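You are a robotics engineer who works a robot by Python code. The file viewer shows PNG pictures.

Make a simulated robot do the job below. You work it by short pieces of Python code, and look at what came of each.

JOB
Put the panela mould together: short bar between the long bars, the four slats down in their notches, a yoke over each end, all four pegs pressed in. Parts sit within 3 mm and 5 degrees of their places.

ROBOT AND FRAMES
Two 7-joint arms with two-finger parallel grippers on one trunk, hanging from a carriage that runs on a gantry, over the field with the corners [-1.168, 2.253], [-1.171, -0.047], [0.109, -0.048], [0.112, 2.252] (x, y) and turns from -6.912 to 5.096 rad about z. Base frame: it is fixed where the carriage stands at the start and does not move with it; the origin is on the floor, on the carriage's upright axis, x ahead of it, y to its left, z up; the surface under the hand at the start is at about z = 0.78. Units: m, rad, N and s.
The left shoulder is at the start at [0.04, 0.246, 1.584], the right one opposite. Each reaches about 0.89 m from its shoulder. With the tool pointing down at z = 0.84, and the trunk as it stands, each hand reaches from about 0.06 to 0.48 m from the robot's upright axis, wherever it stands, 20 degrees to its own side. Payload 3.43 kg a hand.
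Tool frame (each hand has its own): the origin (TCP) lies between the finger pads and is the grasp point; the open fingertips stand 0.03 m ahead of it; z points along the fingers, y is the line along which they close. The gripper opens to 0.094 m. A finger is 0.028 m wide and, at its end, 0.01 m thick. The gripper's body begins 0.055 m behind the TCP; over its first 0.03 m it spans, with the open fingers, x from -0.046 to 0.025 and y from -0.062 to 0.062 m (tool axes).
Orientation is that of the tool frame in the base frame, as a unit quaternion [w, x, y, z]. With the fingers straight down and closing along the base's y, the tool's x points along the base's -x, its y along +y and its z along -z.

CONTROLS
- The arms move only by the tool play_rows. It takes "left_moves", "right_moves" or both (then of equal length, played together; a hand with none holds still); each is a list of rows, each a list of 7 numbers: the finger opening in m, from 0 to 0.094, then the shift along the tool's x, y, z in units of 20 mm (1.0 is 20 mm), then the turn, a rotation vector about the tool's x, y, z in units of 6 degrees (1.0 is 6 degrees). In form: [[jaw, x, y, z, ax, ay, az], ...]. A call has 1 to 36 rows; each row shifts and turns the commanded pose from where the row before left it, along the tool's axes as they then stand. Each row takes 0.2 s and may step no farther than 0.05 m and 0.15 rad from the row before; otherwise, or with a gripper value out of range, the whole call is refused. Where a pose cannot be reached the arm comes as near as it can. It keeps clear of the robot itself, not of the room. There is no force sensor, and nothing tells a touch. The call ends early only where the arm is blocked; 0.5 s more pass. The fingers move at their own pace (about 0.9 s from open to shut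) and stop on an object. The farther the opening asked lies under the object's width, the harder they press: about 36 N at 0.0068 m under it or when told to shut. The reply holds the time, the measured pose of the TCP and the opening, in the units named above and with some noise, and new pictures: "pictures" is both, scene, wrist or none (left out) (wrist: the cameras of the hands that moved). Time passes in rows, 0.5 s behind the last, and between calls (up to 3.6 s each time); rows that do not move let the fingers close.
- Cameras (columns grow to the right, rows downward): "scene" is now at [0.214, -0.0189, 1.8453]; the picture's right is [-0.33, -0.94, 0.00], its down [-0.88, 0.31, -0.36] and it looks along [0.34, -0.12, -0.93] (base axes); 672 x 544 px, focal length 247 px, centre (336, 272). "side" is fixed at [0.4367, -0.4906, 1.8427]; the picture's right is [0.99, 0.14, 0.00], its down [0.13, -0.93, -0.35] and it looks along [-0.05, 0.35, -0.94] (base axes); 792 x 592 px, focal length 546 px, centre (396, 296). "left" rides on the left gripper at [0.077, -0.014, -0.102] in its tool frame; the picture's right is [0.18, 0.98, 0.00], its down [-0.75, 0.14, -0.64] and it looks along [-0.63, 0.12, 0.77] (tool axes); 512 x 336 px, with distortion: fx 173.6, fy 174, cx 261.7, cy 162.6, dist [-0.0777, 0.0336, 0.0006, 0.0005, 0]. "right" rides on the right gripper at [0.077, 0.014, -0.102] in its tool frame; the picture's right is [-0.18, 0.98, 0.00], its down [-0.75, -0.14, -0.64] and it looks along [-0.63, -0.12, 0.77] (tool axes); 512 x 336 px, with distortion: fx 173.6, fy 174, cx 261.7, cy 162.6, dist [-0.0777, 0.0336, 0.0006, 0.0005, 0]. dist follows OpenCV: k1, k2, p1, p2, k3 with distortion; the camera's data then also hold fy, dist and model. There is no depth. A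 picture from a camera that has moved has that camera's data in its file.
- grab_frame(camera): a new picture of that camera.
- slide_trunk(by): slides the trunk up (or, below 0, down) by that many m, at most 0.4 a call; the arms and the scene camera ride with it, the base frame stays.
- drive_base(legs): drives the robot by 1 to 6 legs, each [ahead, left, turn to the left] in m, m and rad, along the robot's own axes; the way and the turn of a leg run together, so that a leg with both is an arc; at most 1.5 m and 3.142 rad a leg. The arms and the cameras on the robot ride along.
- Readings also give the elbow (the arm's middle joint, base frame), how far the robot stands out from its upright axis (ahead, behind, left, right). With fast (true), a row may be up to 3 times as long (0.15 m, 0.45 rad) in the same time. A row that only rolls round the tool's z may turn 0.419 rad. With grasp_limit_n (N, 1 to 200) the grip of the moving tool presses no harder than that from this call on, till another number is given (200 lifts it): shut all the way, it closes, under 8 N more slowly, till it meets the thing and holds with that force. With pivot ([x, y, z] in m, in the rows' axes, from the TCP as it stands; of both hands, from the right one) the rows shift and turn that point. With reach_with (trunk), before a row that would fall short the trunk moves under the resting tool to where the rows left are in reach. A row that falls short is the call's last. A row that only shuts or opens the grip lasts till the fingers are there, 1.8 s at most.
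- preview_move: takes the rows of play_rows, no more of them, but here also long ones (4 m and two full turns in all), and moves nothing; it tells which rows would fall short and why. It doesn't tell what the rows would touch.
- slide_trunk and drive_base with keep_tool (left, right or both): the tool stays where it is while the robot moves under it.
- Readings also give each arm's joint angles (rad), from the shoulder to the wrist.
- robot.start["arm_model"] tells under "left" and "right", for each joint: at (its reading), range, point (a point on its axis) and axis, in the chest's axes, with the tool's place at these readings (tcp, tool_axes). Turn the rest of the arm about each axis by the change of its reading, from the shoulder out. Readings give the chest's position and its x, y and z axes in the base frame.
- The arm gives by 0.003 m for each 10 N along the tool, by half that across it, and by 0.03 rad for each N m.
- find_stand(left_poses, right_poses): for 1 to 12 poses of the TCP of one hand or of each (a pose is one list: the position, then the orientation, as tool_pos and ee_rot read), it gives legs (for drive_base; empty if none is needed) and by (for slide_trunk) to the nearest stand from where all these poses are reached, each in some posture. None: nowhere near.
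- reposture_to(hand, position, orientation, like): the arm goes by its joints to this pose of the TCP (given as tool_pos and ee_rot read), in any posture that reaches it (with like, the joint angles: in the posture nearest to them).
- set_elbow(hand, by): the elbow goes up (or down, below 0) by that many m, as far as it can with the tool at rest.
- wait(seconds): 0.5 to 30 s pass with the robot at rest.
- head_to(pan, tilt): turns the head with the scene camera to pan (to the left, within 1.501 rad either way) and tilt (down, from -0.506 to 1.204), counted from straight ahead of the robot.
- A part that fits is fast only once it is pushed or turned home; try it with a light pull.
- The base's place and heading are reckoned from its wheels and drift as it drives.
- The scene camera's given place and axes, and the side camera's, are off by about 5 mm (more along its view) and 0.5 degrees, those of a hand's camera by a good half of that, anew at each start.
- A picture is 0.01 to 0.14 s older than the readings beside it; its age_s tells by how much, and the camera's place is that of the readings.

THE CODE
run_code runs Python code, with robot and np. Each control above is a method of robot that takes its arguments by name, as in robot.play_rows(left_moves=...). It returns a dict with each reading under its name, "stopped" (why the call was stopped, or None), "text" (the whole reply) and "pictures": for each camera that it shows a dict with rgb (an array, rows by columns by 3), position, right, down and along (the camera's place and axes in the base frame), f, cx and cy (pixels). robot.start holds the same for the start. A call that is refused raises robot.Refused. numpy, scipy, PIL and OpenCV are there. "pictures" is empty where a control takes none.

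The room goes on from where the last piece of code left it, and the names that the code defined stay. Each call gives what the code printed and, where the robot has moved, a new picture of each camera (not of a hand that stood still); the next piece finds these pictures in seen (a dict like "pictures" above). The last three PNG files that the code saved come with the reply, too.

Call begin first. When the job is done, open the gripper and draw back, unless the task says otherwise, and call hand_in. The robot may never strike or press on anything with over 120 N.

Request:
begin()

```text
The code runs in /workdir/runs/start0.
clock: 0.0
left_tool_pos: [0.462, 0.0351, 1.0967]
left_ee_rot: [0.0, 0.0, 1.0, 0.0]
left_finger_gap: 0.0939
left_joint angles: [0.215, -0.105, -0.461, 1.485, 0.028, -1.724, 0.445]
left_elbow: [0.1397, 0.1982, 1.262]
right_tool_pos: [0.3547, -0.3482, 1.0867]
right_ee_rot: [-0.001, 0.0, 1.0, 0.0]
right_finger_gap: 0.094
right_joint angles: [-0.182, -0.037, 0.276, 1.932, 0.086, -1.747, -0.361]
right_elbow: [0.0088, -0.2449, 1.2449]
trunk travel left (down, up): [-0.736, 0.044]
robot x, y, heading: [-0.0006, 0.0014, -0.002]
stands out: [0.513, 0.094, 0.309, 0.409]
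chest position: [0.0007, 0.0004, 1.5845]
chest axes: [[1.0, 0.0, 0.0], [0.0, 1.0, 0.0], [0.0, 0.0, 1.0]]
head pan, tilt: [-0.337, 1.201]
at 0 s; pictures: scene, right, left, side
```

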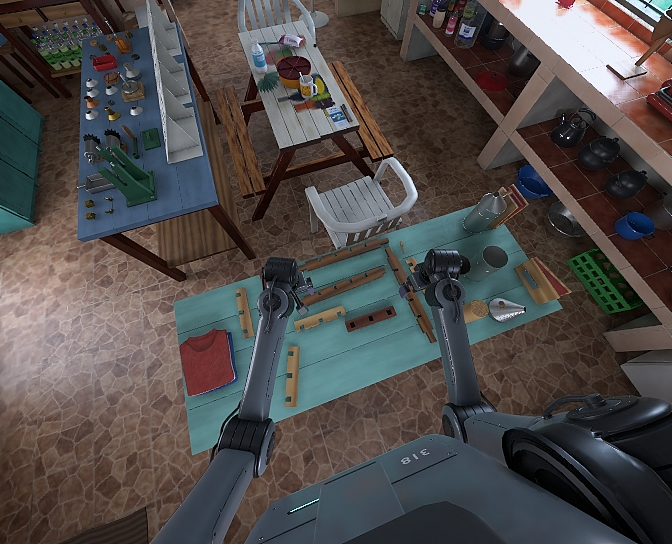

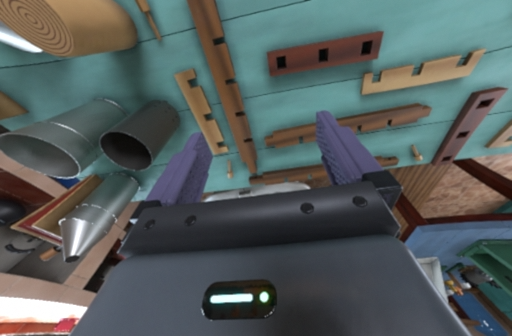

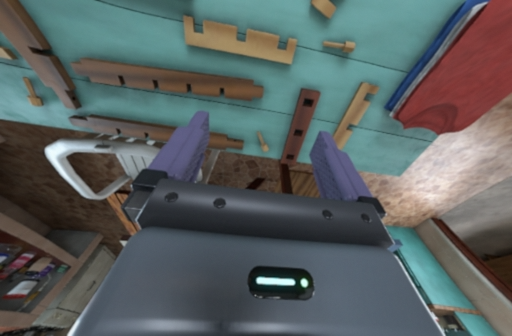

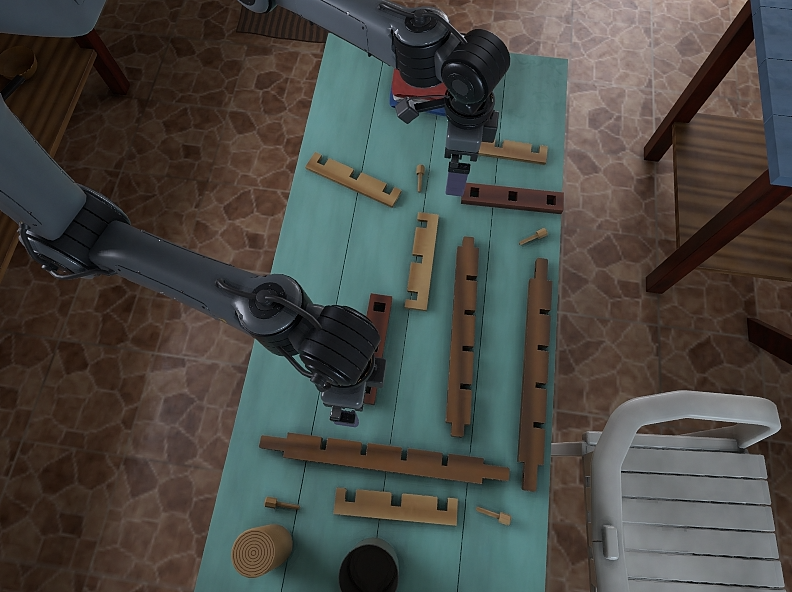

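```python
import cv2, json
from PIL import Image
print(robot.start.keys())
print(robot.start['text'])
print(robot.start['arm_model'])
for k,p in robot.start['pictures'].items():
    print(k,{a:b for a,b in p.items() if a!='rgb'})
def save(img,name,scale=1,box=None):
    if box is not None:
        x0,y0,x1,y1=box; img=img[y0:y1,x0:x1]
    if scale!=1: img=cv2.resize(img,None,fx=scale,fy=scale,interpolation=cv2.INTER_CUBIC)
    Image.fromarray(img).save(name)
P0=robot.start['pictures']
save(P0['side']['rgb'],'a.png',3,(230,110,590,350))
save(P0['side']['rgb'],'b.png',3,(230,330,590,570))
save(P0['scene']['rgb'],'c.png',3,(170,180,580,460))
```

```text
dict_keys(['stopped', 'text', 'clock', 'left_tool_pos', 'left_ee_rot', 'left_finger_gap', 'left_joint angles', 'left_elbow', 'right_tool_pos', 'right_ee_rot', 'right_finger_gap', 'right_joint angles', 'right_elbow', 'trunk travel left (down, up)', 'robot x, y, heading', 'stands out', 'chest position', 'chest axes', 'head pan, tilt', 'pictures', 'arm_model'])
clock: 0.0
left_tool_pos: [0.462, 0.0351, 1.0967]
left_ee_rot: [0.0, 0.0, 1.0, 0.0]
left_finger_gap: 0.0939
left_joint angles: [0.215, -0.105, -0.461, 1.485, 0.028, -1.724, 0.445]
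left_elbow: [0.1397, 0.1982, 1.262]
right_tool_pos: [0.3547, -0.3482, 1.0867]
right_ee_rot: [-0.001, 0.0, 1.0, 0.0]
right_finger_gap: 0.094
right_joint angles: [-0.182, -0.037, 0.276, 1.932, 0.086, -1.747, -0.361]
right_elbow: [0.0088, -0.2449, 1.2449]
trunk travel left (down, up): [-0.736, 0.044]
robot x, y, heading: [-0.0006, 0.0014, -0.002]
stands out: [0.513, 0.094, 0.309, 0.409]
chest position: [0.0007, 0.0004, 1.5845]
chest axes: [[1.0, 0.0, 0.0], [0.0, 1.0, 0.0], [0.0, 0.0, 1.0]]
head pan, tilt: [-0.337, 1.201]
{'left': {'at': [0.21502, -0.10402, -0.46147, 1.48528, 0.0274, -1.72404, 0.44506], 'range': [[-1.15192, 2.96706], [-0.40143, 2.56563], [-2.56563, 2.56563], [0.03491, 2.51327], [-1.46608, 1.46608], [-2.00713, 2.00713], [-3.00197, 3.00197]], 'point': [[0.04, 0.1732, 0.0], [0.04, 0.2462, 0.0], [0.0616, 0.2356, -0.0987], [0.139, 0.1972, -0.3218], [0.3923, 0.0677, -0.3095], [0.462, 0.0345, -0.2976], [0.462, 0.0345, -0.3526]], 'axis': [[0.0, -1.0, 0.0], [0.977, 0.0, 0.2134], [-0.2122, 0.1038, 0.9717], [-0.4548, -0.8906, -0.0042], [-0.1377, 0.0657, 0.9883], [-0.4305, -0.9026, 0.0], [0.0001, 0.0, 1.0]], 'slides': [False, False, False, False, False, False, False], 'tcp': [0.462, 0.0345, -0.4876], 'tool_axes': [[-1.0, 0.0, 0.0001], [0.0, 1.0, 0.0], [-0.0001, 0.0, -1.0]]}, 'right': {'at': [-0.18221, -0.03595, 0.27506, 1.93208, 0.08622, -1.74742, -0.36163], 'range': [[-1.15192, 2.96706], [-0.40143, 2.56563], [-2.56563, 2.56563], [0.03491, 2.51327], [-1.46608, 1.46608], [-2.00713, 2.00713], [-3.00197, 3.00197]], 'point': [[0.04, -0.1732, 0.0], [0.04, -0.2462, 0.0], [0.0216, -0.2425, -0.0999], [0.0082, -0.2425, -0.3387], [0.2816, -0.3199, -0.3199], [0.3535, -0.3471, -0.3062], [0.3536, -0.3471, -0.3612]], 'axis': [[0.0, -1.0, 0.0], [-0.9834, 0.0, 0.1812], [-0.1811, 0.036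, -0.9828], [-0.2733, -0.9618, 0.0151], [0.1645, -0.0622, -0.9844], [-0.3539, -0.9353, 0.0], [0.0001, 0.0, -1.0]], 'slides': [False, False, False, False, False, False, False], 'tcp': [0.3536, -0.3471, -0.4962], 'tool_axes': [[-1.0, 0.0, -0.0001], [0.0, 1.0, 0.0], [0.0001, 0.0, -1.0]]}}
scene {'position': array([ 0.214 , -0.0189,  1.8453]), 'right': array([-0.3305, -0.9438,  0.    ]), 'down': array([-0.8797,  0.308 , -0.3624]), 'along': array([ 0.342 , -0.1198, -0.932 ]), 'f': 247.4, 'cx': 336.0, 'cy': 272.0, 'age_s': 0.138}
right {'position': array([ 0.2768, -0.3336,  1.1882]), 'right': array([ 1.846e-01,  9.828e-01, -3.000e-04]), 'down': array([ 0.7538, -0.1414,  0.6417]), 'along': array([ 0.6306, -0.1187, -0.7669]), 'f': 173.6, 'cx': 261.7, 'cy': 162.6, 'fy': 174.0, 'dist': array([-0.0777,  0.0336,  0.0006,  0.0005,  0.    ]), 'model': 'radial', 'age_s': 0.128}
left {'position': array([0.3844, 0.0201, 1.1965]), 'right': array([-1.837e-01,  9.830e-01,  8.000e-04]), 'down': array([0.7533, 0.1404, 0.6425]), 'along': array([ 0.6315,  0.1187, -0.7662]), 'f': 173.6, 'cx': 261.7, 'cy': 162.6, 'fy': 174.0, 'dist': array([-0.0777,  0.0336,  0.0006,  0.0005,  0.    ]), 'model': 'radial', 'age_s': 0.124}
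side {'position': array([ 0.4367, -0.4906,  1.8427]), 'right': array([0.9902, 0.1396, 0.    ]), 'down': array([ 0.1309, -0.9278, -0.3493]), 'along': array([-0.0488,  0.3458, -0.937 ]), 'f': 546.3, 'cx': 396.0, 'cy': 296.0, 'age_s': 0.125}
at 0 s; pictures: a.png, b.png, c.png
```

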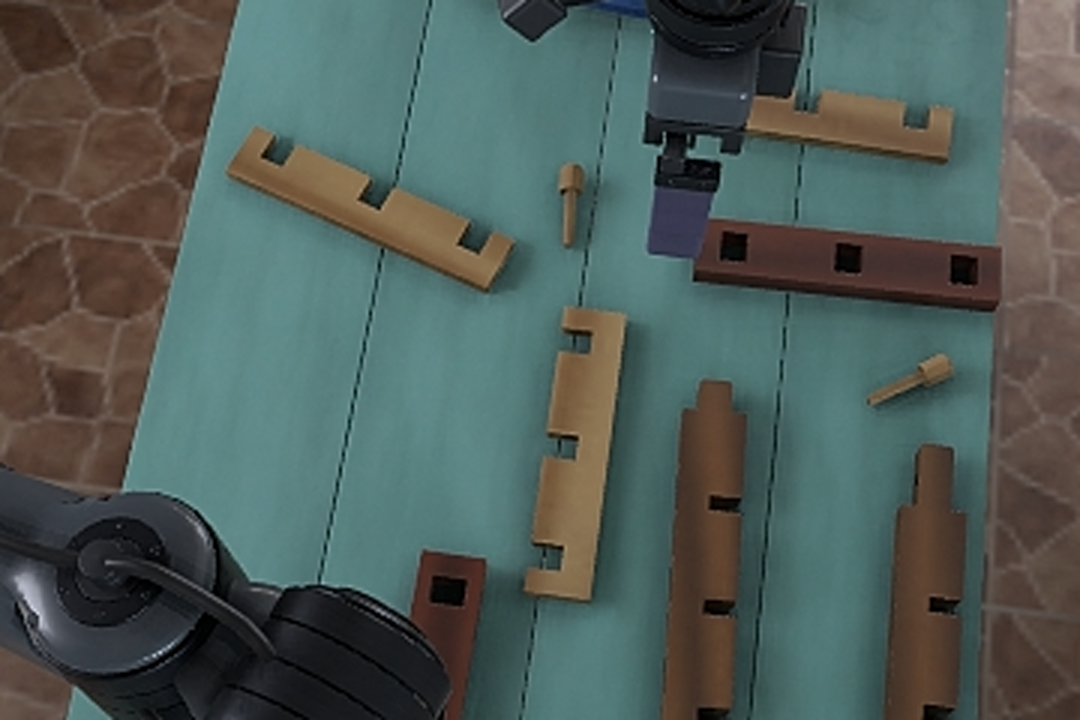

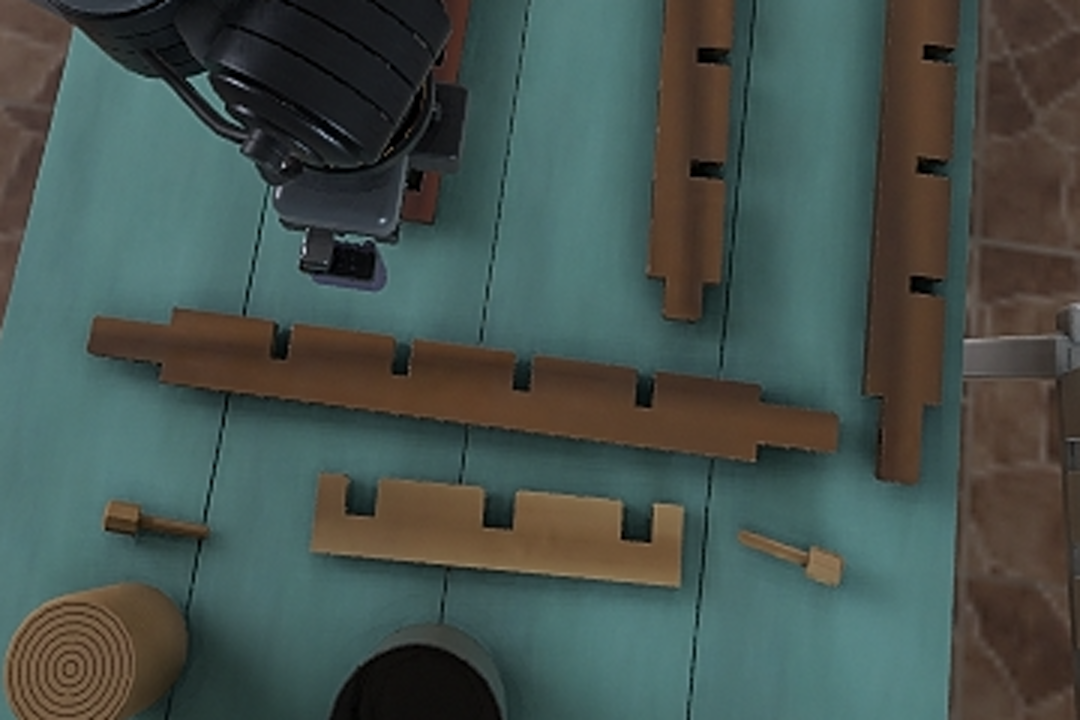

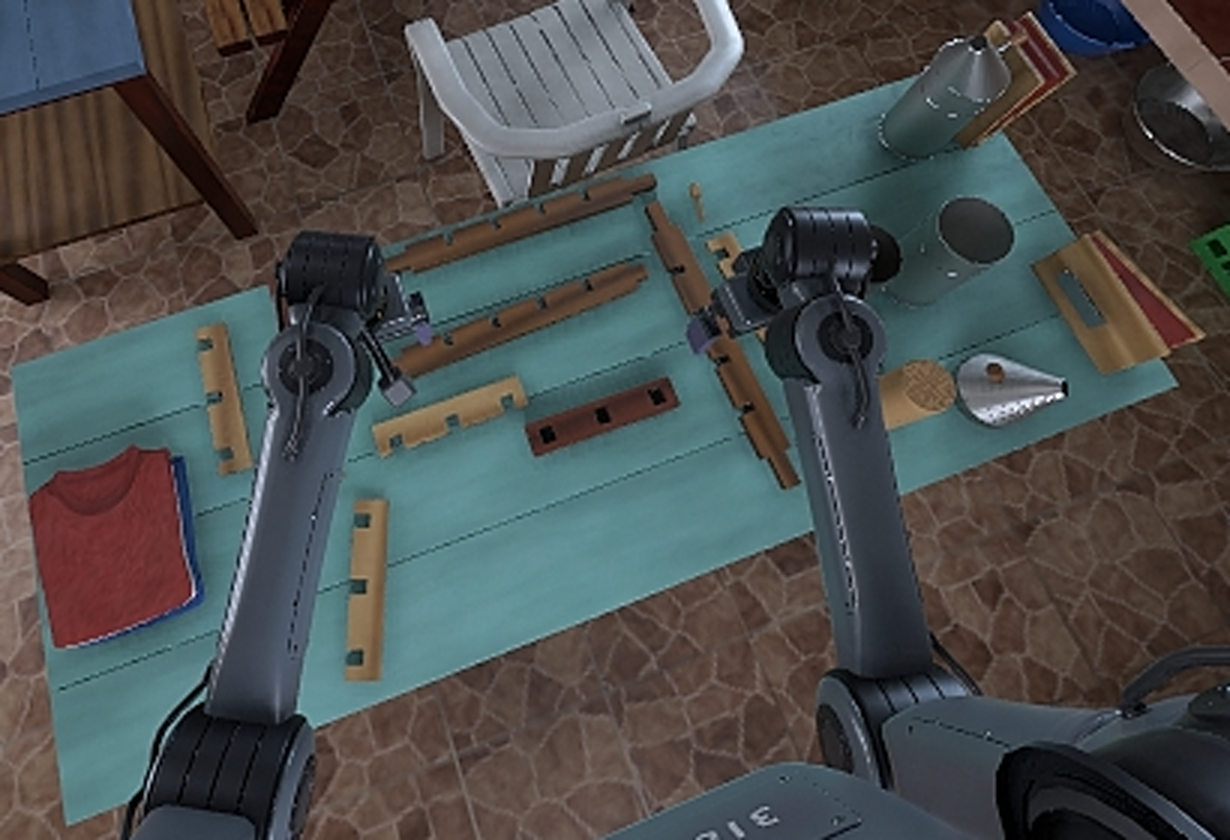

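```python
from scipy.spatial.transform import Rotation as Rot
def camK(p):
    return np.array([[p['f'],0,p['cx']],[0,p.get('fy',p['f']),p['cy']],[0,0,1.]]), np.array(p.get('dist',np.zeros(5)),float)
def camR(p):
    R=np.array([p['right'],p['down'],p['along']],float).T
    u,s,vt=np.linalg.svd(R); return u@vt
def proj(p,X):
    X=np.asarray(X,float); sh=X.shape; X=X.reshape(-1,3)
    c=(X-p['position'])@camR(p); K,d=camK(p)
    x=c[:,0]/c[:,2]; y=c[:,1]/c[:,2]; r2=x*x+y*y
    k=1+d[0]*r2+d[1]*r2*r2+d[4]*r2**3
    xd=x*k+2*d[2]*x*y+d[3]*(r2+2*x*x); yd=y*k+d[2]*(r2+2*y*y)+2*d[3]*x*y
    uv=np.stack([K[0,0]*xd+K[0,2],K[1,1]*yd+K[1,2]],1)
    uv[c[:,2]<=0.005]=-1e4
    return uv.reshape(sh[:-1]+(2,))
def ray(p,uv):
    uv=np.asarray(uv,float).reshape(-1,2); K,d=camK(p)
    xd=(uv[:,0]-K[0,2])/K[0,0]; yd=(uv[:,1]-K[1,2])/K[1,1]
    x=xd.copy(); y=yd.copy()
    for i in range(60):
        r2=x*x+y*y; k=1+d[0]*r2+d[1]*r2*r2+d[4]*r2**3
        x=(xd-(2*d[2]*x*y+d[3]*(r2+2*x*x)))/k; y=(yd-(d[2]*(r2+2*y*y)+2*d[3]*x*y))/k
    v=np.stack([x,y,np.ones_like(x)],1)@camR(p).T
    return v/np.linalg.norm(v,axis=1,keepdims=True)
def onz(p,uv,z):
    v=ray(p,uv); t=(z-p['position'][2])/v[:,2]
    return (p['position']+v*t[:,None]).squeeze()
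def tri(obs):
    A=np.zeros((3,3)); b=np.zeros(3)
    for p,uv in obs:
        v=ray(p,uv)[0]; M=np.eye(3)-np.outer(v,v); A+=M; b+=M@p['position']
    X=np.linalg.solve(A,b)
    return X,[np.round(proj(p,X)-uv,1) for p,uv in obs]
def ortho(p,z,xr,yr,res=0.001,grid=0.05,name=None):
    # picture: up = +x, left = +y
    xs=np.arange(xr[1],xr[0],-res); ys=np.arange(yr[1],yr[0],-res)
    X,Y=np.meshgrid(xs,ys,indexing='ij')
    uv=proj(p,np.stack([X,Y,np.full_like(X,z)],-1)).astype(np.float32)
    im=cv2.remap(p['rgb'],uv[...,0],uv[...,1],cv2.INTER_CUBIC)
    if grid:
        ov=im.copy()
        for x in np.arange(np.ceil(xr[0]/grid)*grid,xr[1],grid):
            r=int(round((xr[1]-x)/res)); cv2.line(ov,(0,r),(im.shape[1],r),(255,255,0),1)
            cv2.putText(im,'%.2f'%x,(2,r-2),0,0.4,(255,255,255),1);cv2.putText(ov,'%.2f'%x,(2,r-2),0,0.4,(255,255,255),1)
        for y in np.arange(np.ceil(yr[0]/grid)*grid,yr[1],grid):
            c=int(round((yr[1]-y)/res)); cv2.line(ov,(c,0),(c,im.shape[0]),(255,255,0),1)
            cv2.putText(im,'%.2f'%y,(c+2,12),0,0.4,(255,255,255),1);cv2.putText(ov,'%.2f'%y,(c+2,12),0,0.4,(255,255,255),1)
        im=cv2.addWeighted(im,0.75,ov,0.25,0)
    if name: Image.fromarray(im).save(name)
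    return im
np.set_printoptions(precision=4,suppress=True,linewidth=160)
_=ortho(P0['side'],0.80,(0.05,0.8),(-0.75,0.65),0.001,name='a.png')
_=ortho(P0['scene'],0.80,(0.05,0.8),(-0.75,0.65),0.001,name='b.png')
save(P0['left']['rgb'],'c.png',3,(0,0,512,200))
```

```text
at 0 s; pictures: a.png, b.png, c.png
```

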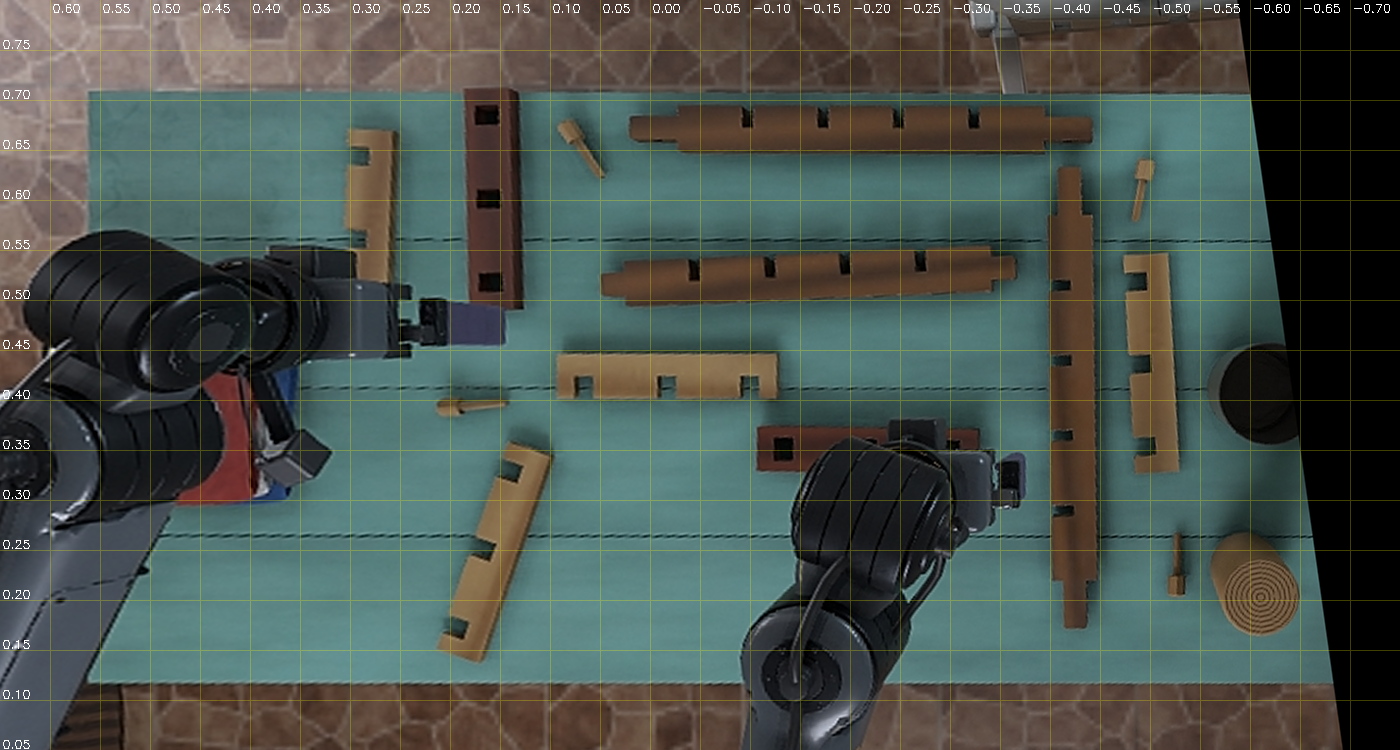

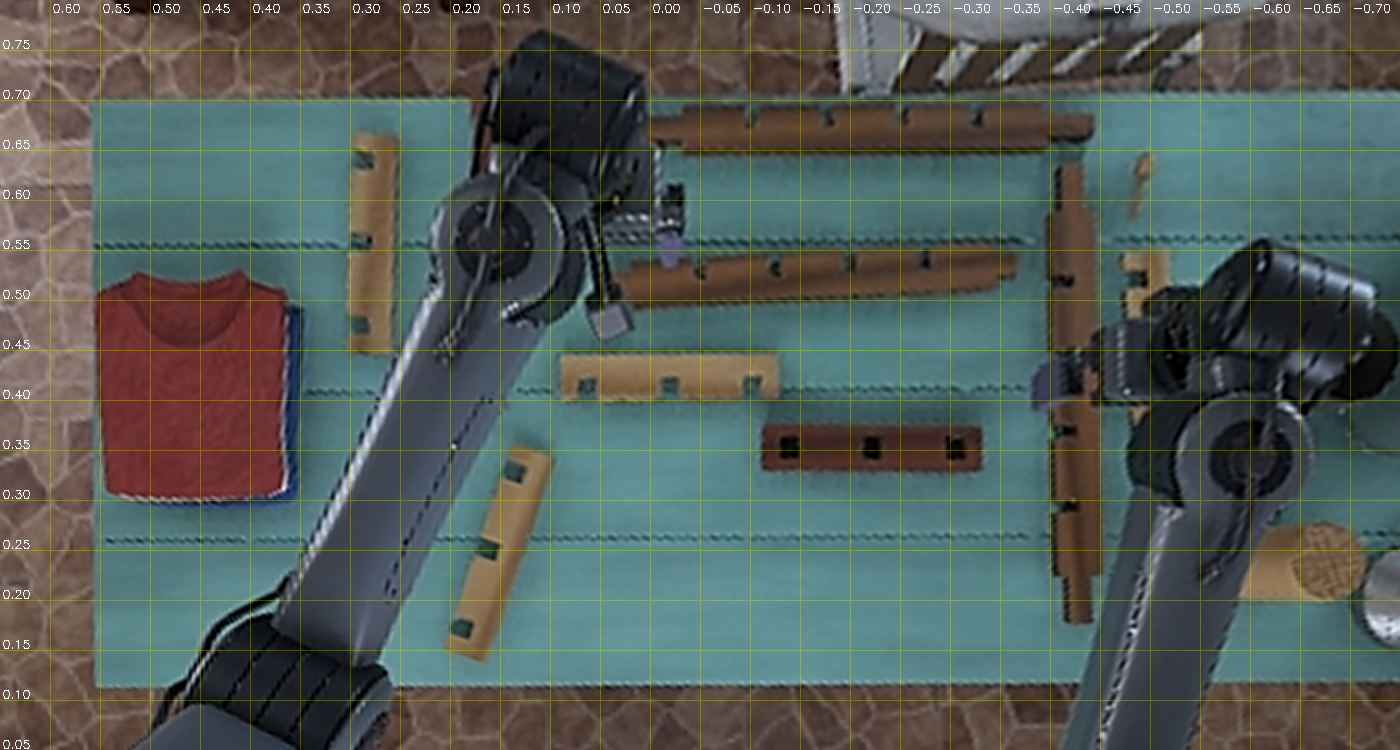

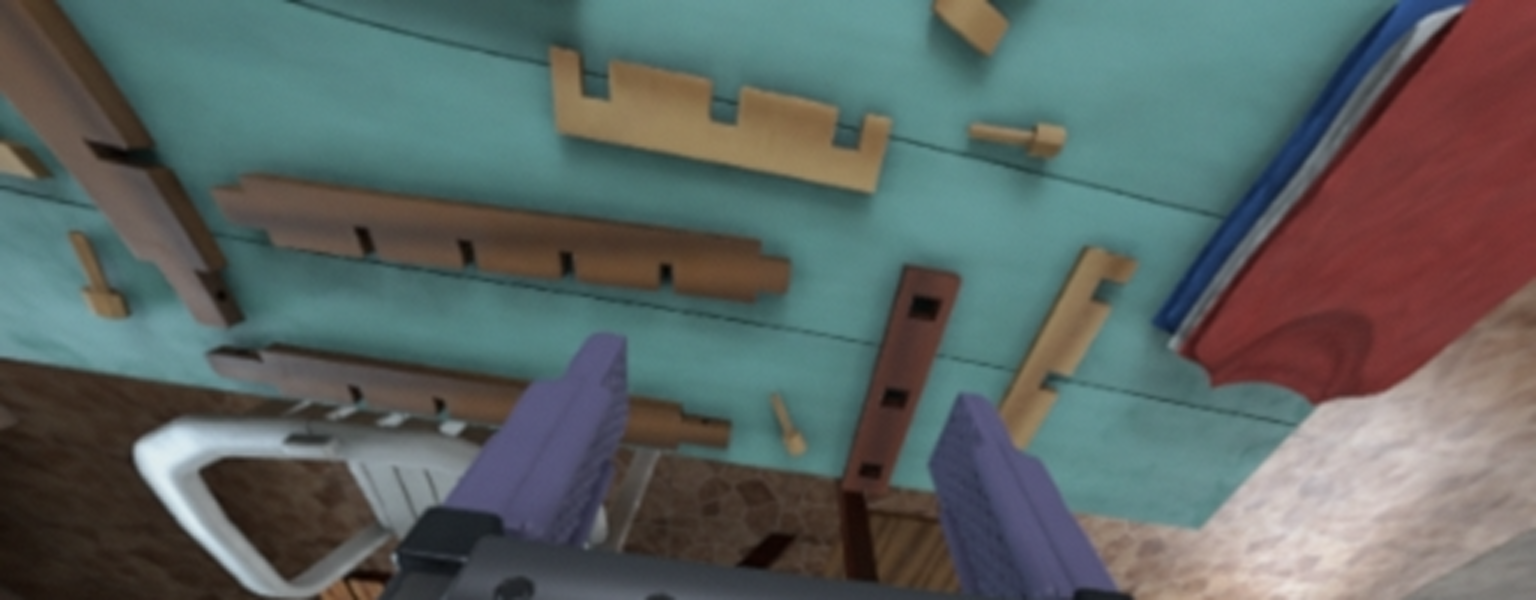

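```python
import time, pickle
def q2R(q): return Rot.from_quat([q[1],q[2],q[3],q[0]]).as_matrix()
def R2q(R):
    q=Rot.from_matrix(R).as_quat(); return [float(q[3]),float(q[0]),float(q[1]),float(q[2])]
def rv(v): return Rot.from_rotvec(v).as_matrix()
def lg(R): return Rot.from_matrix(R).as_rotvec()
D=np.pi/180
def Rx(a): return rv([a*D,0,0])
def Ry(a): return rv([0,a*D,0])
def Rz(a): return rv([0,0,a*D])
RD=np.diag([-1.,1,-1])
S={'last':robot.start}
def meas(h,r=None):
    r=r or S['last']; return np.array(r[h+'_tool_pos'],float),q2R(r[h+'_ee_rot'])
cmd={h:list(meas(h)) for h in ('left','right')}
jaw={'left':0.094,'right':0.094}
AM=robot.start['arm_model']
def fk(h,q,full=False):
    m=AM[h]; R=np.eye(3); t=np.zeros(3); pts=[];axs=[]
    for i in range(7):
        a=np.array(m['axis'][i]); a=a/np.linalg.norm(a); p=np.array(m['point'][i])
        pts.append(R@p+t); axs.append(R@a)
        Ri=rv(a*(q[i]-m['at'][i])); t=R@(p-Ri@p)+t; R=R@Ri
    P=R@np.array(m['tcp'])+t; RR=R@np.array(m['tool_axes']).T
    return (P,RR,np.array(pts),np.array(axs)) if full else (P,RR)
def upd(r):
    S['last']=r; return r
def status():
    r=S['last']
    for h in ('left','right'):
        p,R=meas(h); print(h,'p',p,'dp mm',np.round((p-cmd[h][0])*1000,1),'dR deg',np.round(lg(R@cmd[h][1].T)/D,2),'gap',r[h+'_finger_gap'],'q',np.array(r[h+'_joint angles']))
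    print('chest',r['chest position'],'base',r['robot x, y, heading'],'t',r['clock'],'stopped',r['stopped'])
r=upd(robot.slide_trunk(by=-0.2,keep_tool='both'))
print(r['text']); status()
r=robot.grab_frame(camera='left'); print(r.keys()); print(r['text'])
```

```text
clock: 0.7
left_tool_pos: [0.4619, 0.035, 1.0967]
left_ee_rot: [0.0, 0.0, 1.0, 0.0]
left_finger_gap: 0.0939
left_joint angles: [0.215, -0.105, -0.461, 1.485, 0.028, -1.724, 0.445]
left_elbow: [0.1397, 0.1982, 1.262]
right_tool_pos: [0.3547, -0.3483, 1.0867]
right_ee_rot: [-0.001, 0.0, 1.0, 0.0]
right_finger_gap: 0.094
right_joint angles: [-0.182, -0.037, 0.276, 1.932, 0.086, -1.747, -0.361]
right_elbow: [0.0094, -0.2446, 1.242]
right hand out of reach, approached as far as the arm can: row 1
trunk travel left (down, up): [-0.735, 0.046]
robot x, y, heading: [-0.0006, 0.0014, -0.002]
stands out: [0.513, 0.094, 0.309, 0.409]
chest position: [0.0007, 0.0004, 1.5845]
chest axes: [[1.0, 0.0, 0.0], [0.0, 1.0, 0.0], [0.0, 0.0, 1.0]]
head pan, tilt: [-0.337, 1.201]
left p [0.4619 0.035  1.0967] dp mm [-0.1 -0.1  0. ] dR deg [0. 0. 0.] gap 0.0939 q [ 0.215 -0.105 -0.461  1.485  0.028 -1.724  0.445]
right p [ 0.3547 -0.3483  1.0867] dp mm [ 0.  -0.1  0. ] dR deg [0. 0. 0.] gap 0.094 q [-0.182 -0.037  0.276  1.932  0.086 -1.747 -0.361]
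chest [0.0007, 0.0004, 1.5845] base [-0.0006, 0.0014, -0.002] t 0.7 stopped None
dict_keys(['stopped', 'text', 'taken', 'pictures'])
taken
at 1 s; pictures: scene, side
```

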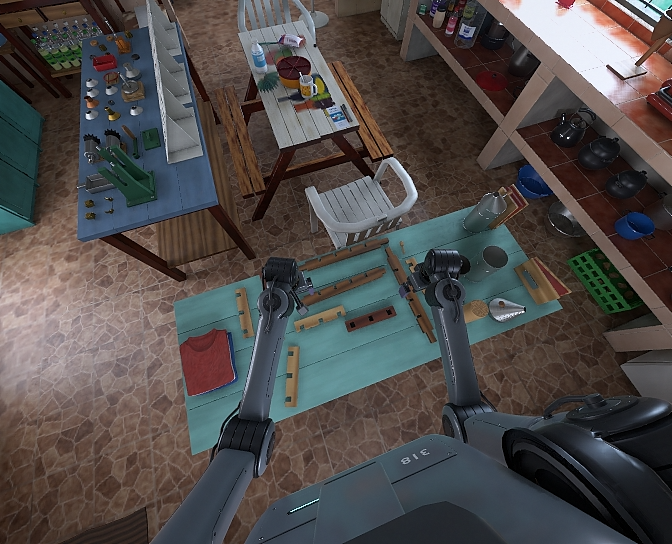

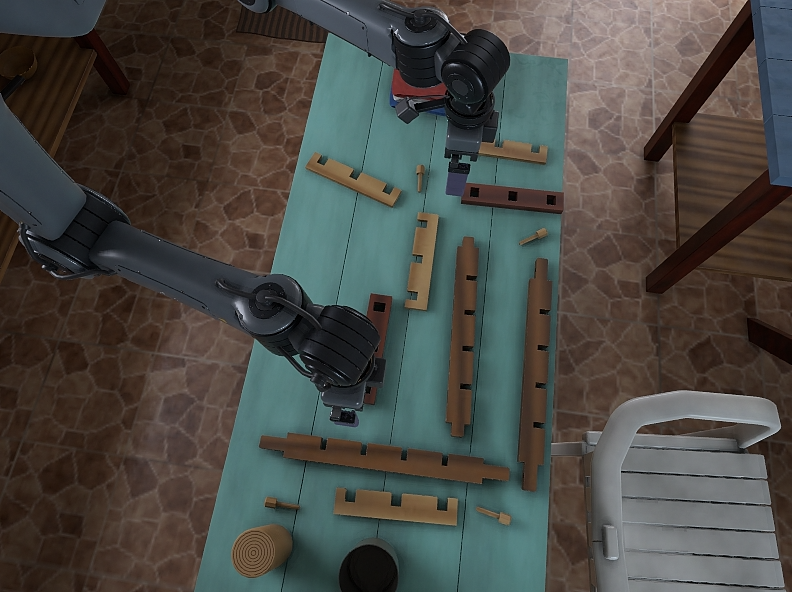

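```python
from scipy.optimize import least_squares
def chest(r=None):
    r=r or S['last']; return np.array(r['chest position'],float), np.array(r['chest axes'],float).T
def fkw(h,r=None):
    r=r or S['last']; c,A=chest(r); p,R=fk(h,r[h+'_joint angles']); return c+A@p, A@R
def ik(h,p,R,q0=None,c=None,A=None,margin=0.03,w=0.002):
    c0,A0=chest(); c=c0 if c is None else np.array(c); A=A0 if A is None else A
    pl=A.T@(np.array(p)-c); Rl=A.T@R
    rg=np.array(AM[h]['range']); lo=rg[:,0]+margin; hi=rg[:,1]-margin
    q0=np.array(S['last'][h+'_joint angles'] if q0 is None else q0); q0=np.clip(q0,lo+1e-4,hi-1e-4)
    def f(q):
        P,RR=fk(h,q); return np.r_[P-pl,0.2*lg(RR@Rl.T),w*(q-q0)]
    def J(q):
        P,RR,pts,axs=fk(h,q,True); return np.vstack([np.cross(axs,P-pts).T,0.2*axs.T,w*np.eye(7)])
    s=least_squares(f,q0,J,bounds=(lo,hi),max_nfev=60)
    e=f(s.x)[:6]; return s.x,np.linalg.norm(e)
def mkrows(p0,R0,wps,j0,v=0.03,wv=0.12):
    # wps: list of (p,R,jaw[,n]); straight lines
    rows=[]; p=np.array(p0,float); R=R0.copy()
    for wp in wps:
        p1,R1,j=wp[:3]; p1=np.array(p1,float)
        w=lg(R.T@R1); n=wp[3] if len(wp)>3 else max(1,int(np.ceil(np.linalg.norm(p1-p)/v)),int(np.ceil(np.linalg.norm(w)/wv)))
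        d=(p1-p)/n
        for i in range(n):
            rows.append([float(j)]+list(map(float,R.T@d/0.02))+list(map(float,w/n/(6*D))))
            R=R@rv(w/n)
        p=p1; R=R1
    return rows
def nrows(h,p,R,v,wv):
    return max(1,int(np.ceil(np.linalg.norm(np.array(p)-cmd[h][0])/v)),int(np.ceil(np.linalg.norm(lg(cmd[h][1].T@R))/wv)))
def apply_rows(h,rows):
    p,R=cmd[h]
    for r_ in rows:
        p=p+R@np.array(r_[1:4])*0.02; R=R@rv(np.array(r_[4:7])*6*D)
    cmd[h]=[p,R]; jaw[h]=rows[-1][0]
def odd(r):
    std=('clock','left_','right_','trunk travel','robot x','stands out','chest ','head pan')
    return [l for l in r['text'].split('\n') if not l.startswith(std)]
def play(rowsd,**kw):
    n=len(next(iter(rowsd.values())))
    for i in range(0,n,36):
        a={h+'_moves':rw[i:i+36] for h,rw in rowsd.items()}
        r=upd(robot.play_rows(**a,**kw))
        for h,rw in rowsd.items(): apply_rows(h,rw[i:i+36])
        o=odd(r)
        if o or r['stopped']:
            print('!!',r['stopped'],o)
            if r['stopped'] or any('reach' in l or 'block' in l or 'short' in l for l in o):
                for h in rowsd: cmd[h]=list(meas(h))
                raise RuntimeError('stopped')
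    return r
def move(h,p=None,R=None,j=None,v=0.03,wv=0.12,**kw):
    p=cmd[h][0] if p is None else np.array(p,float); R=cmd[h][1] if R is None else R; j=jaw[h] if j is None else j
    return play({h:mkrows(*cmd[h],[(p,R,j)],j,v,wv)},**kw)
def move2(L,Rr,v=0.03,wv=0.12,**kw):
    T={'left':L,'right':Rr}; n=max(nrows(h,T[h][0],T[h][1],v,wv) for h in T)
    return play({h:mkrows(*cmd[h],[(T[h][0],T[h][1],T[h][2] if len(T[h])>2 else jaw[h],n)],0) for h in T},**kw)
def prev(h,wps):
    rows=mkrows(*cmd[h],[(w[0],w[1],jaw[h]) for w in wps],0,v=0.048,wv=0.145)
    if len(rows)>36: rows=mkrows(*cmd[h],[(w[0],w[1],jaw[h]) for w in wps],0,v=0.12,wv=0.4)
    r=robot.preview_move(**{h+'_moves':rows}); return r['text']
def grab(c):
    return robot.grab_frame(camera=c)['pictures'][c]
def sync():
    for h in cmd: cmd[h]=list(meas(h))
for h in ('left','right'): print(fkw(h)[0],meas(h)[0])
r=upd(robot.slide_trunk(by=-0.1)); sync(); status()
for cz in (1.48,1.38,1.28):
  for y in (0.1,-0.2,-0.45):
    print(cz,y,[ (x,round(ik('right',[x,y,0.81],RD,c=[0,0,cz])[1]*1000)) for x in (0.2,0.3,0.4,0.5,0.6,0.67)])
```

```text
[0.4627 0.0345 1.097 ] [0.4619 0.035  1.0967]
[ 0.3543 -0.3466  1.0882] [ 0.3547 -0.3483  1.0867]
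left p [0.462  0.0337 0.9957] dp mm [0. 0. 0.] dR deg [0. 0. 0.] gap 0.0939 q [ 0.216 -0.105 -0.459  1.491  0.021 -1.73   0.45 ]
right p [ 0.3534 -0.3469  0.9862] dp mm [0. 0. 0.] dR deg [0. 0. 0.] gap 0.094 q [-0.182 -0.037  0.278  1.937  0.082 -1.754 -0.36 ]
chest [0.0, -0.0004, 1.482] base [-0.0006, 0.0014, -0.002] t 2.5 stopped None
1.48 0.1 [(0.2, 0), (0.3, 0), (0.4, 0), (0.5, 40), (0.6, 93), (0.67, 135)]
1.48 -0.2 [(0.2, 0), (0.3, 0), (0.4, 0), (0.5, 0), (0.6, 30), (0.67, 75)]
1.48 -0.45 [(0.2, 0), (0.3, 0), (0.4, 0), (0.5, 0), (0.6, 51), (0.67, 95)]
1.38 0.1 [(0.2, 0), (0.3, 0), (0.4, 0), (0.5, 0), (0.6, 48), (0.67, 88)]
1.38 -0.2 [(0.2, 0), (0.3, 0), (0.4, 0), (0.5, 0), (0.6, 0), (0.67, 27)]
1.38 -0.45 [(0.2, 0), (0.3, 0), (0.4, 0), (0.5, 0), (0.6, 3), (0.67, 48)]
1.28 0.1 [(0.2, 0), (0.3, 0), (0.4, 0), (0.5, 0), (0.6, 19), (0.67, 56)]
1.28 -0.2 [(0.2, 0), (0.3, 0), (0.4, 0), (0.5, 0), (0.6, 0), (0.67, 0)]
1.28 -0.45 [(0.2, 0), (0.3, 0), (0.4, 0), (0.5, 0), (0.6, 0), (0.67, 12)]
at 3 s; pictures: scene, right, left, side
```

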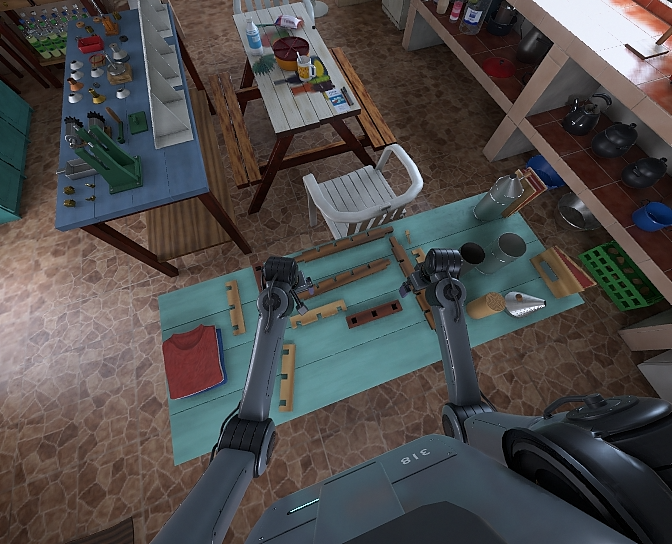

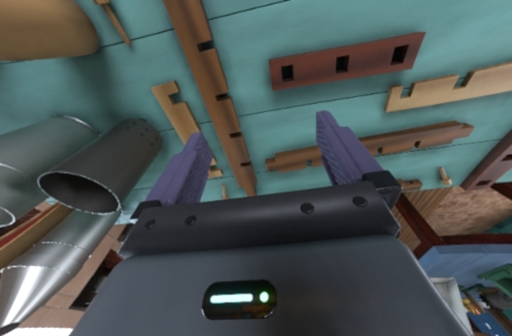

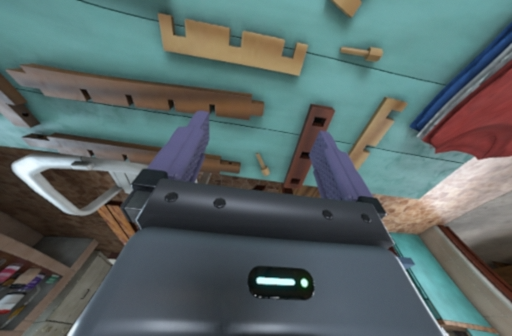

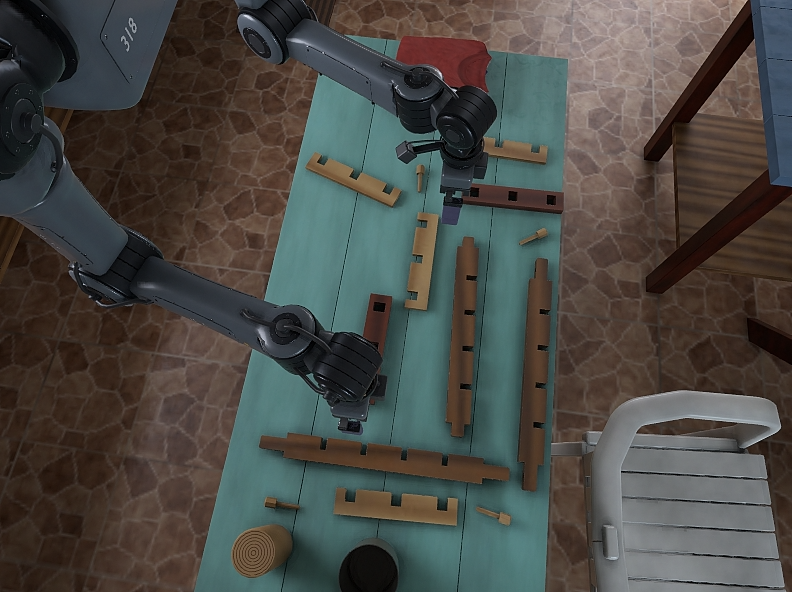

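```python
for i in range(4):
    r=upd(robot.wait(seconds=1)); p=grab('right')
    P,R=meas('right'); print(P,r['right_ee_rot'],fkw('right')[0],r['chest position'],R.T@(p['position']-P))
move('right',[0.36,-0.22,0.90],RD); status()
for i in range(2):
    r=upd(robot.wait(seconds=1)); p=grab('right')
    P,R=meas('right'); print(P,r['right_ee_rot'],fkw('right')[0],r['chest position'],R.T@(p['position']-P))
save(p['rgb'],'a.png',3,(0,0,512,220))
```

```text
[ 0.3532 -0.3468  0.9858] [-0.001, 0.0, 1.0, 0.0] [ 0.3529 -0.3478  0.9876] [-0.0001, -0.0004, 1.482] [ 0.0773  0.0141 -0.1025]
[ 0.3532 -0.3468  0.9857] [-0.001, 0.0, 1.0, 0.0] [ 0.3529 -0.3478  0.9876] [-0.0001, -0.0004, 1.482] [ 0.0773  0.0141 -0.1025]
[ 0.3532 -0.3468  0.9857] [-0.001, 0.0, 1.0, 0.0] [ 0.3532 -0.3479  0.9876] [-0.0001, -0.0004, 1.482] [ 0.0773  0.0141 -0.1025]
[ 0.3532 -0.3468  0.9857] [-0.001, 0.0, 1.0, 0.0] [ 0.3532 -0.3479  0.9876] [-0.0001, -0.0004, 1.482] [ 0.0773  0.0141 -0.1025]
!! None ["right joints allow a turn about the tool's z of: [2.443, -5.061]"]
left p [0.462  0.0337 0.9953] dp mm [ 0.   0.  -0.4] dR deg [0. 0. 0.] gap 0.0939 q [ 0.216 -0.105 -0.461  1.489  0.021 -1.73   0.45 ]
right p [ 0.3613 -0.2201  0.8997] dp mm [ 1.3 -0.1 -0.3] dR deg [-0.11  0.11  0.  ] gap 0.094 q [-0.195  0.014 -0.11   1.705  0.162 -1.51  -0.051]
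chest [0.0, -0.0005, 1.482] base [-0.0006, 0.0014, -0.002] t 8.2 stopped None
[ 0.3611 -0.2201  0.8999] [-0.001, 0.0, 1.0, 0.0] [ 0.362  -0.2204  0.901 ] [-0.0001, -0.0004, 1.482] [ 0.0765  0.0146 -0.1009]
[ 0.3612 -0.2202  0.8999] [-0.001, 0.0, 1.0, 0.0] [ 0.362  -0.2204  0.901 ] [-0.0001, -0.0004, 1.482] [ 0.0765  0.0147 -0.1009]
at 10 s; pictures: scene, right, side, a.png
```

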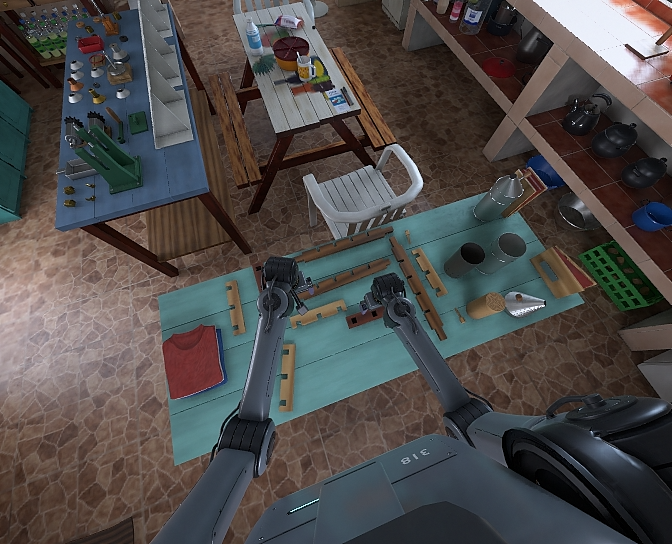

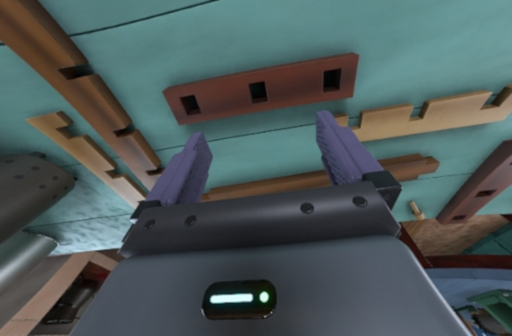

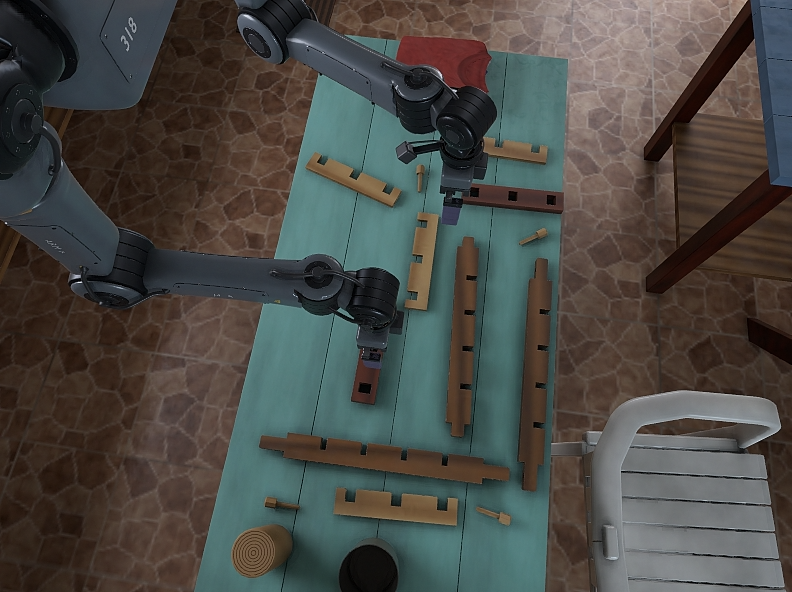

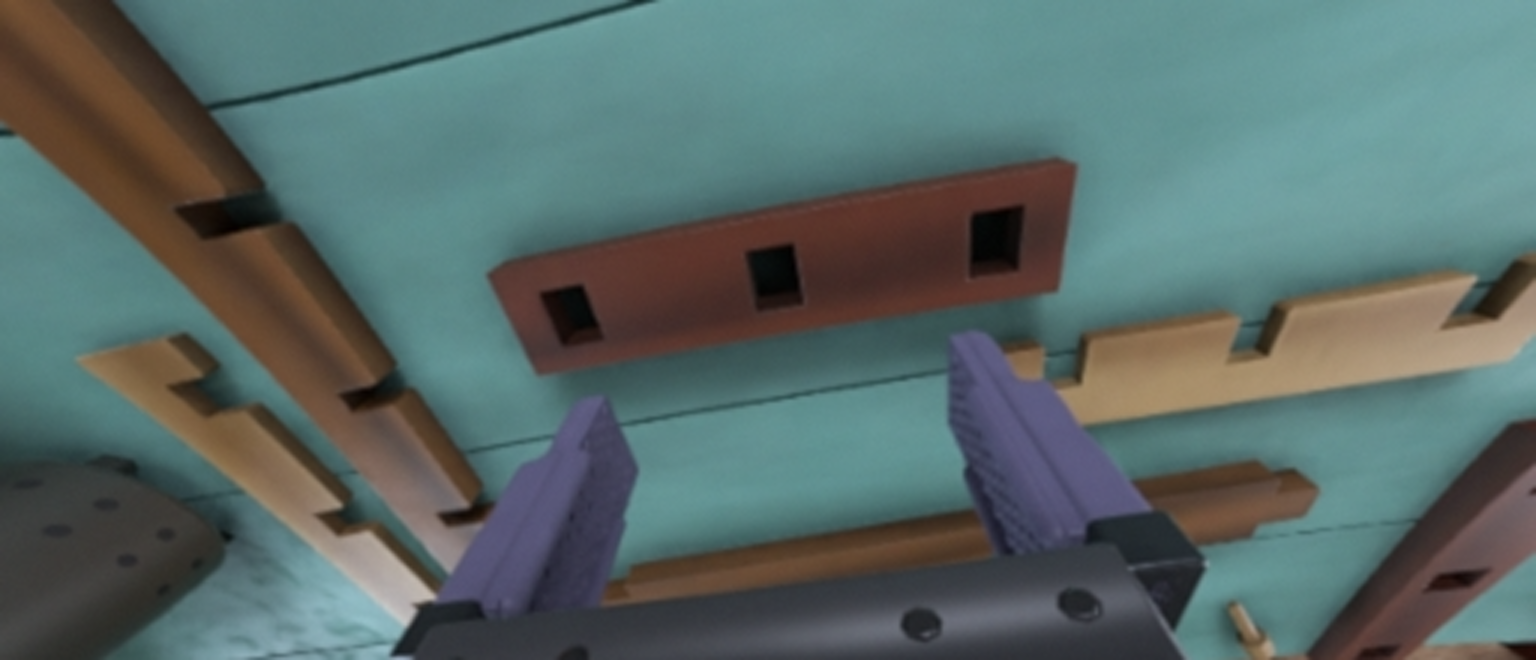

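```python
def odd(r):
    std=('clock','left_','right_','trunk travel','robot x','stands out','chest ','head pan')
    return [l for l in r['text'].split('\n') if not l.startswith(std) and 'joints allow a turn' not in l]
LOG=[]
def snap(c,tag=''):
    p=dict(grab(c)); p['cam']=c; p['tag']=tag; r=S['last']
    p['rd']={k:v for k,v in r.items() if k not in('pictures','text','arm_model')}
    p['cmd']={h:[cmd[h][0].copy(),cmd[h][1].copy()] for h in cmd}
    p['id']=len(LOG); LOG.append(p); return p
move('left',[0.36,0.25,0.98],RD)
poses=[([0.36,-0.22,0.89],RD),([0.40,-0.15,0.87],Rz(35)@RD),([0.36,-0.16,0.88],Rz(90)@RD),([0.30,-0.18,0.88],Rz(135)@RD),
       ([0.33,-0.08,0.90],Rz(60)@Rx(15)@RD),([0.42,-0.08,0.87],RD),([0.30,-0.2,0.92],Ry(25)@RD),([0.38,-0.28,0.88],Rz(-45)@RD),([0.36,-0.25,0.88],Rz(-90)@RD),([0.40,-0.2,0.90],Ry(-20)@Rz(-10)@RD)]
for P,R in poses:
    q,e=ik('right',P,R)
    if e>0.002: print('skip',P,e); continue
    move('right',P,R); p=snap('right','cal')
    Pm,Rm=meas('right'); Pf,Rf=fkw('right')
    print(p['id'],'meas-cmd',np.round((Pm-P)*1e3,1),'fk-cmd',np.round((Pf-P)*1e3,1),'cam in cmd',np.round(R.T@(p['position']-P)*1e3,1),'rot',np.round(lg(R.T@camR(p))/D,2),np.round(lg(R.T@Rm)/D,2),S['last']['chest position'])
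def sheet(ps,name,cols=3,box=(0,0,512,230),scale=1):
    ims=[]
    for p in ps:
        im=p['rgb'][box[1]:box[3],box[0]:box[2]].copy()
        if scale!=1: im=cv2.resize(im,None,fx=scale,fy=scale,interpolation=cv2.INTER_CUBIC)
        cv2.putText(im,str(p.get('id','')),(4,16),0,0.6,(255,255,0),2); ims.append(im)
    while len(ims)%cols: ims.append(np.zeros_like(ims[0]))
    Image.fromarray(np.vstack([np.hstack(ims[i:i+cols]) for i in range(0,len(ims),cols)])).save(name)
sheet(LOG,'a.png')
```

```text
0 meas-cmd [2.1 0.8 1.1] fk-cmd [ 1.5 -1.6  1.4] cam in cmd [  76.8   13.2 -102.1] rot [-29.02 -34.88  96.05] [0.   0.11 0.  ] [-0.0001, -0.0004, 1.482]
1 meas-cmd [-1.   0.2  1.2] fk-cmd [-0.2 -0.3  1.7] cam in cmd [  76.6   13.9 -103. ] rot [-29.04 -34.98  95.79] [ 0.11  0.03 -0.17] [-0.0002, -0.0005, 1.482]
2 meas-cmd [-0.1  0.4  0.7] fk-cmd [-0.2  0.   1.4] cam in cmd [  76.8   14.5 -102.5] rot [-28.87 -34.86  95.91] [ 0.16  0.16 -0.16] [-0.0002, -0.0005, 1.482]
3 meas-cmd [ 0.8 -2.3  1.6] fk-cmd [ 0.6 -0.8  1.5] cam in cmd [  77.7   14.8 -102. ] rot [-28.73 -34.92  96.02] [0.13 0.32 0.03] [0.0, -0.0005, 1.4821]
4 meas-cmd [ 0.1 -0.5  0.6] fk-cmd [ 0.4 -0.6  1.5] cam in cmd [  77.5   14.7 -101.5] rot [-29.09 -35.25  95.88] [ 0.24 -0.16 -0.03] [0.0, -0.0004, 1.4821]
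5 meas-cmd [ 0.1 -2.4 -0.9] fk-cmd [ 0.8 -1.8 -0.1] cam in cmd [  75.7   12.5 -100.7] rot [-29.11 -34.99  95.92] [-0.11 -0.23  0.  ] [0.0, -0.0003, 1.4821]
6 meas-cmd [ 0.  -3.2  0.3] fk-cmd [ 0.6 -3.2  1.7] cam in cmd [  77.1   10.8 -102.3] rot [-29.2  -35.05  96.06] [-0.02 -0.29  0.11] [-0.0001, -0.0003, 1.4817]
7 meas-cmd [ 1.2 -0.5 -0.9] fk-cmd [-0.  -0.5  0.4] cam in cmd [  76.7   15.1 -101.2] rot [-28.97 -35.02  96.2 ] [0.   0.   0.28] [-0.0001, -0.0003, 1.4815]
8 meas-cmd [ 0.  -3.1  2.5] fk-cmd [-0.8 -2.8  0.6] cam in cmd [  74.4   12.9 -102.1] rot [-28.9  -34.75  96.  ] [-0.    0.16 -0.08] [-0.0001, -0.0006, 1.4823]
9 meas-cmd [-0.7  1.   0.6] fk-cmd [ 0.1 -0.7  1. ] cam in cmd [  76.8   13.7 -101.3] rot [-28.99 -35.    95.81] [ 0.08 -0.12 -0.23] [-0.0001, -0.0004, 1.4818]
at 34 s; pictures: scene, right, left, side, a.png
```

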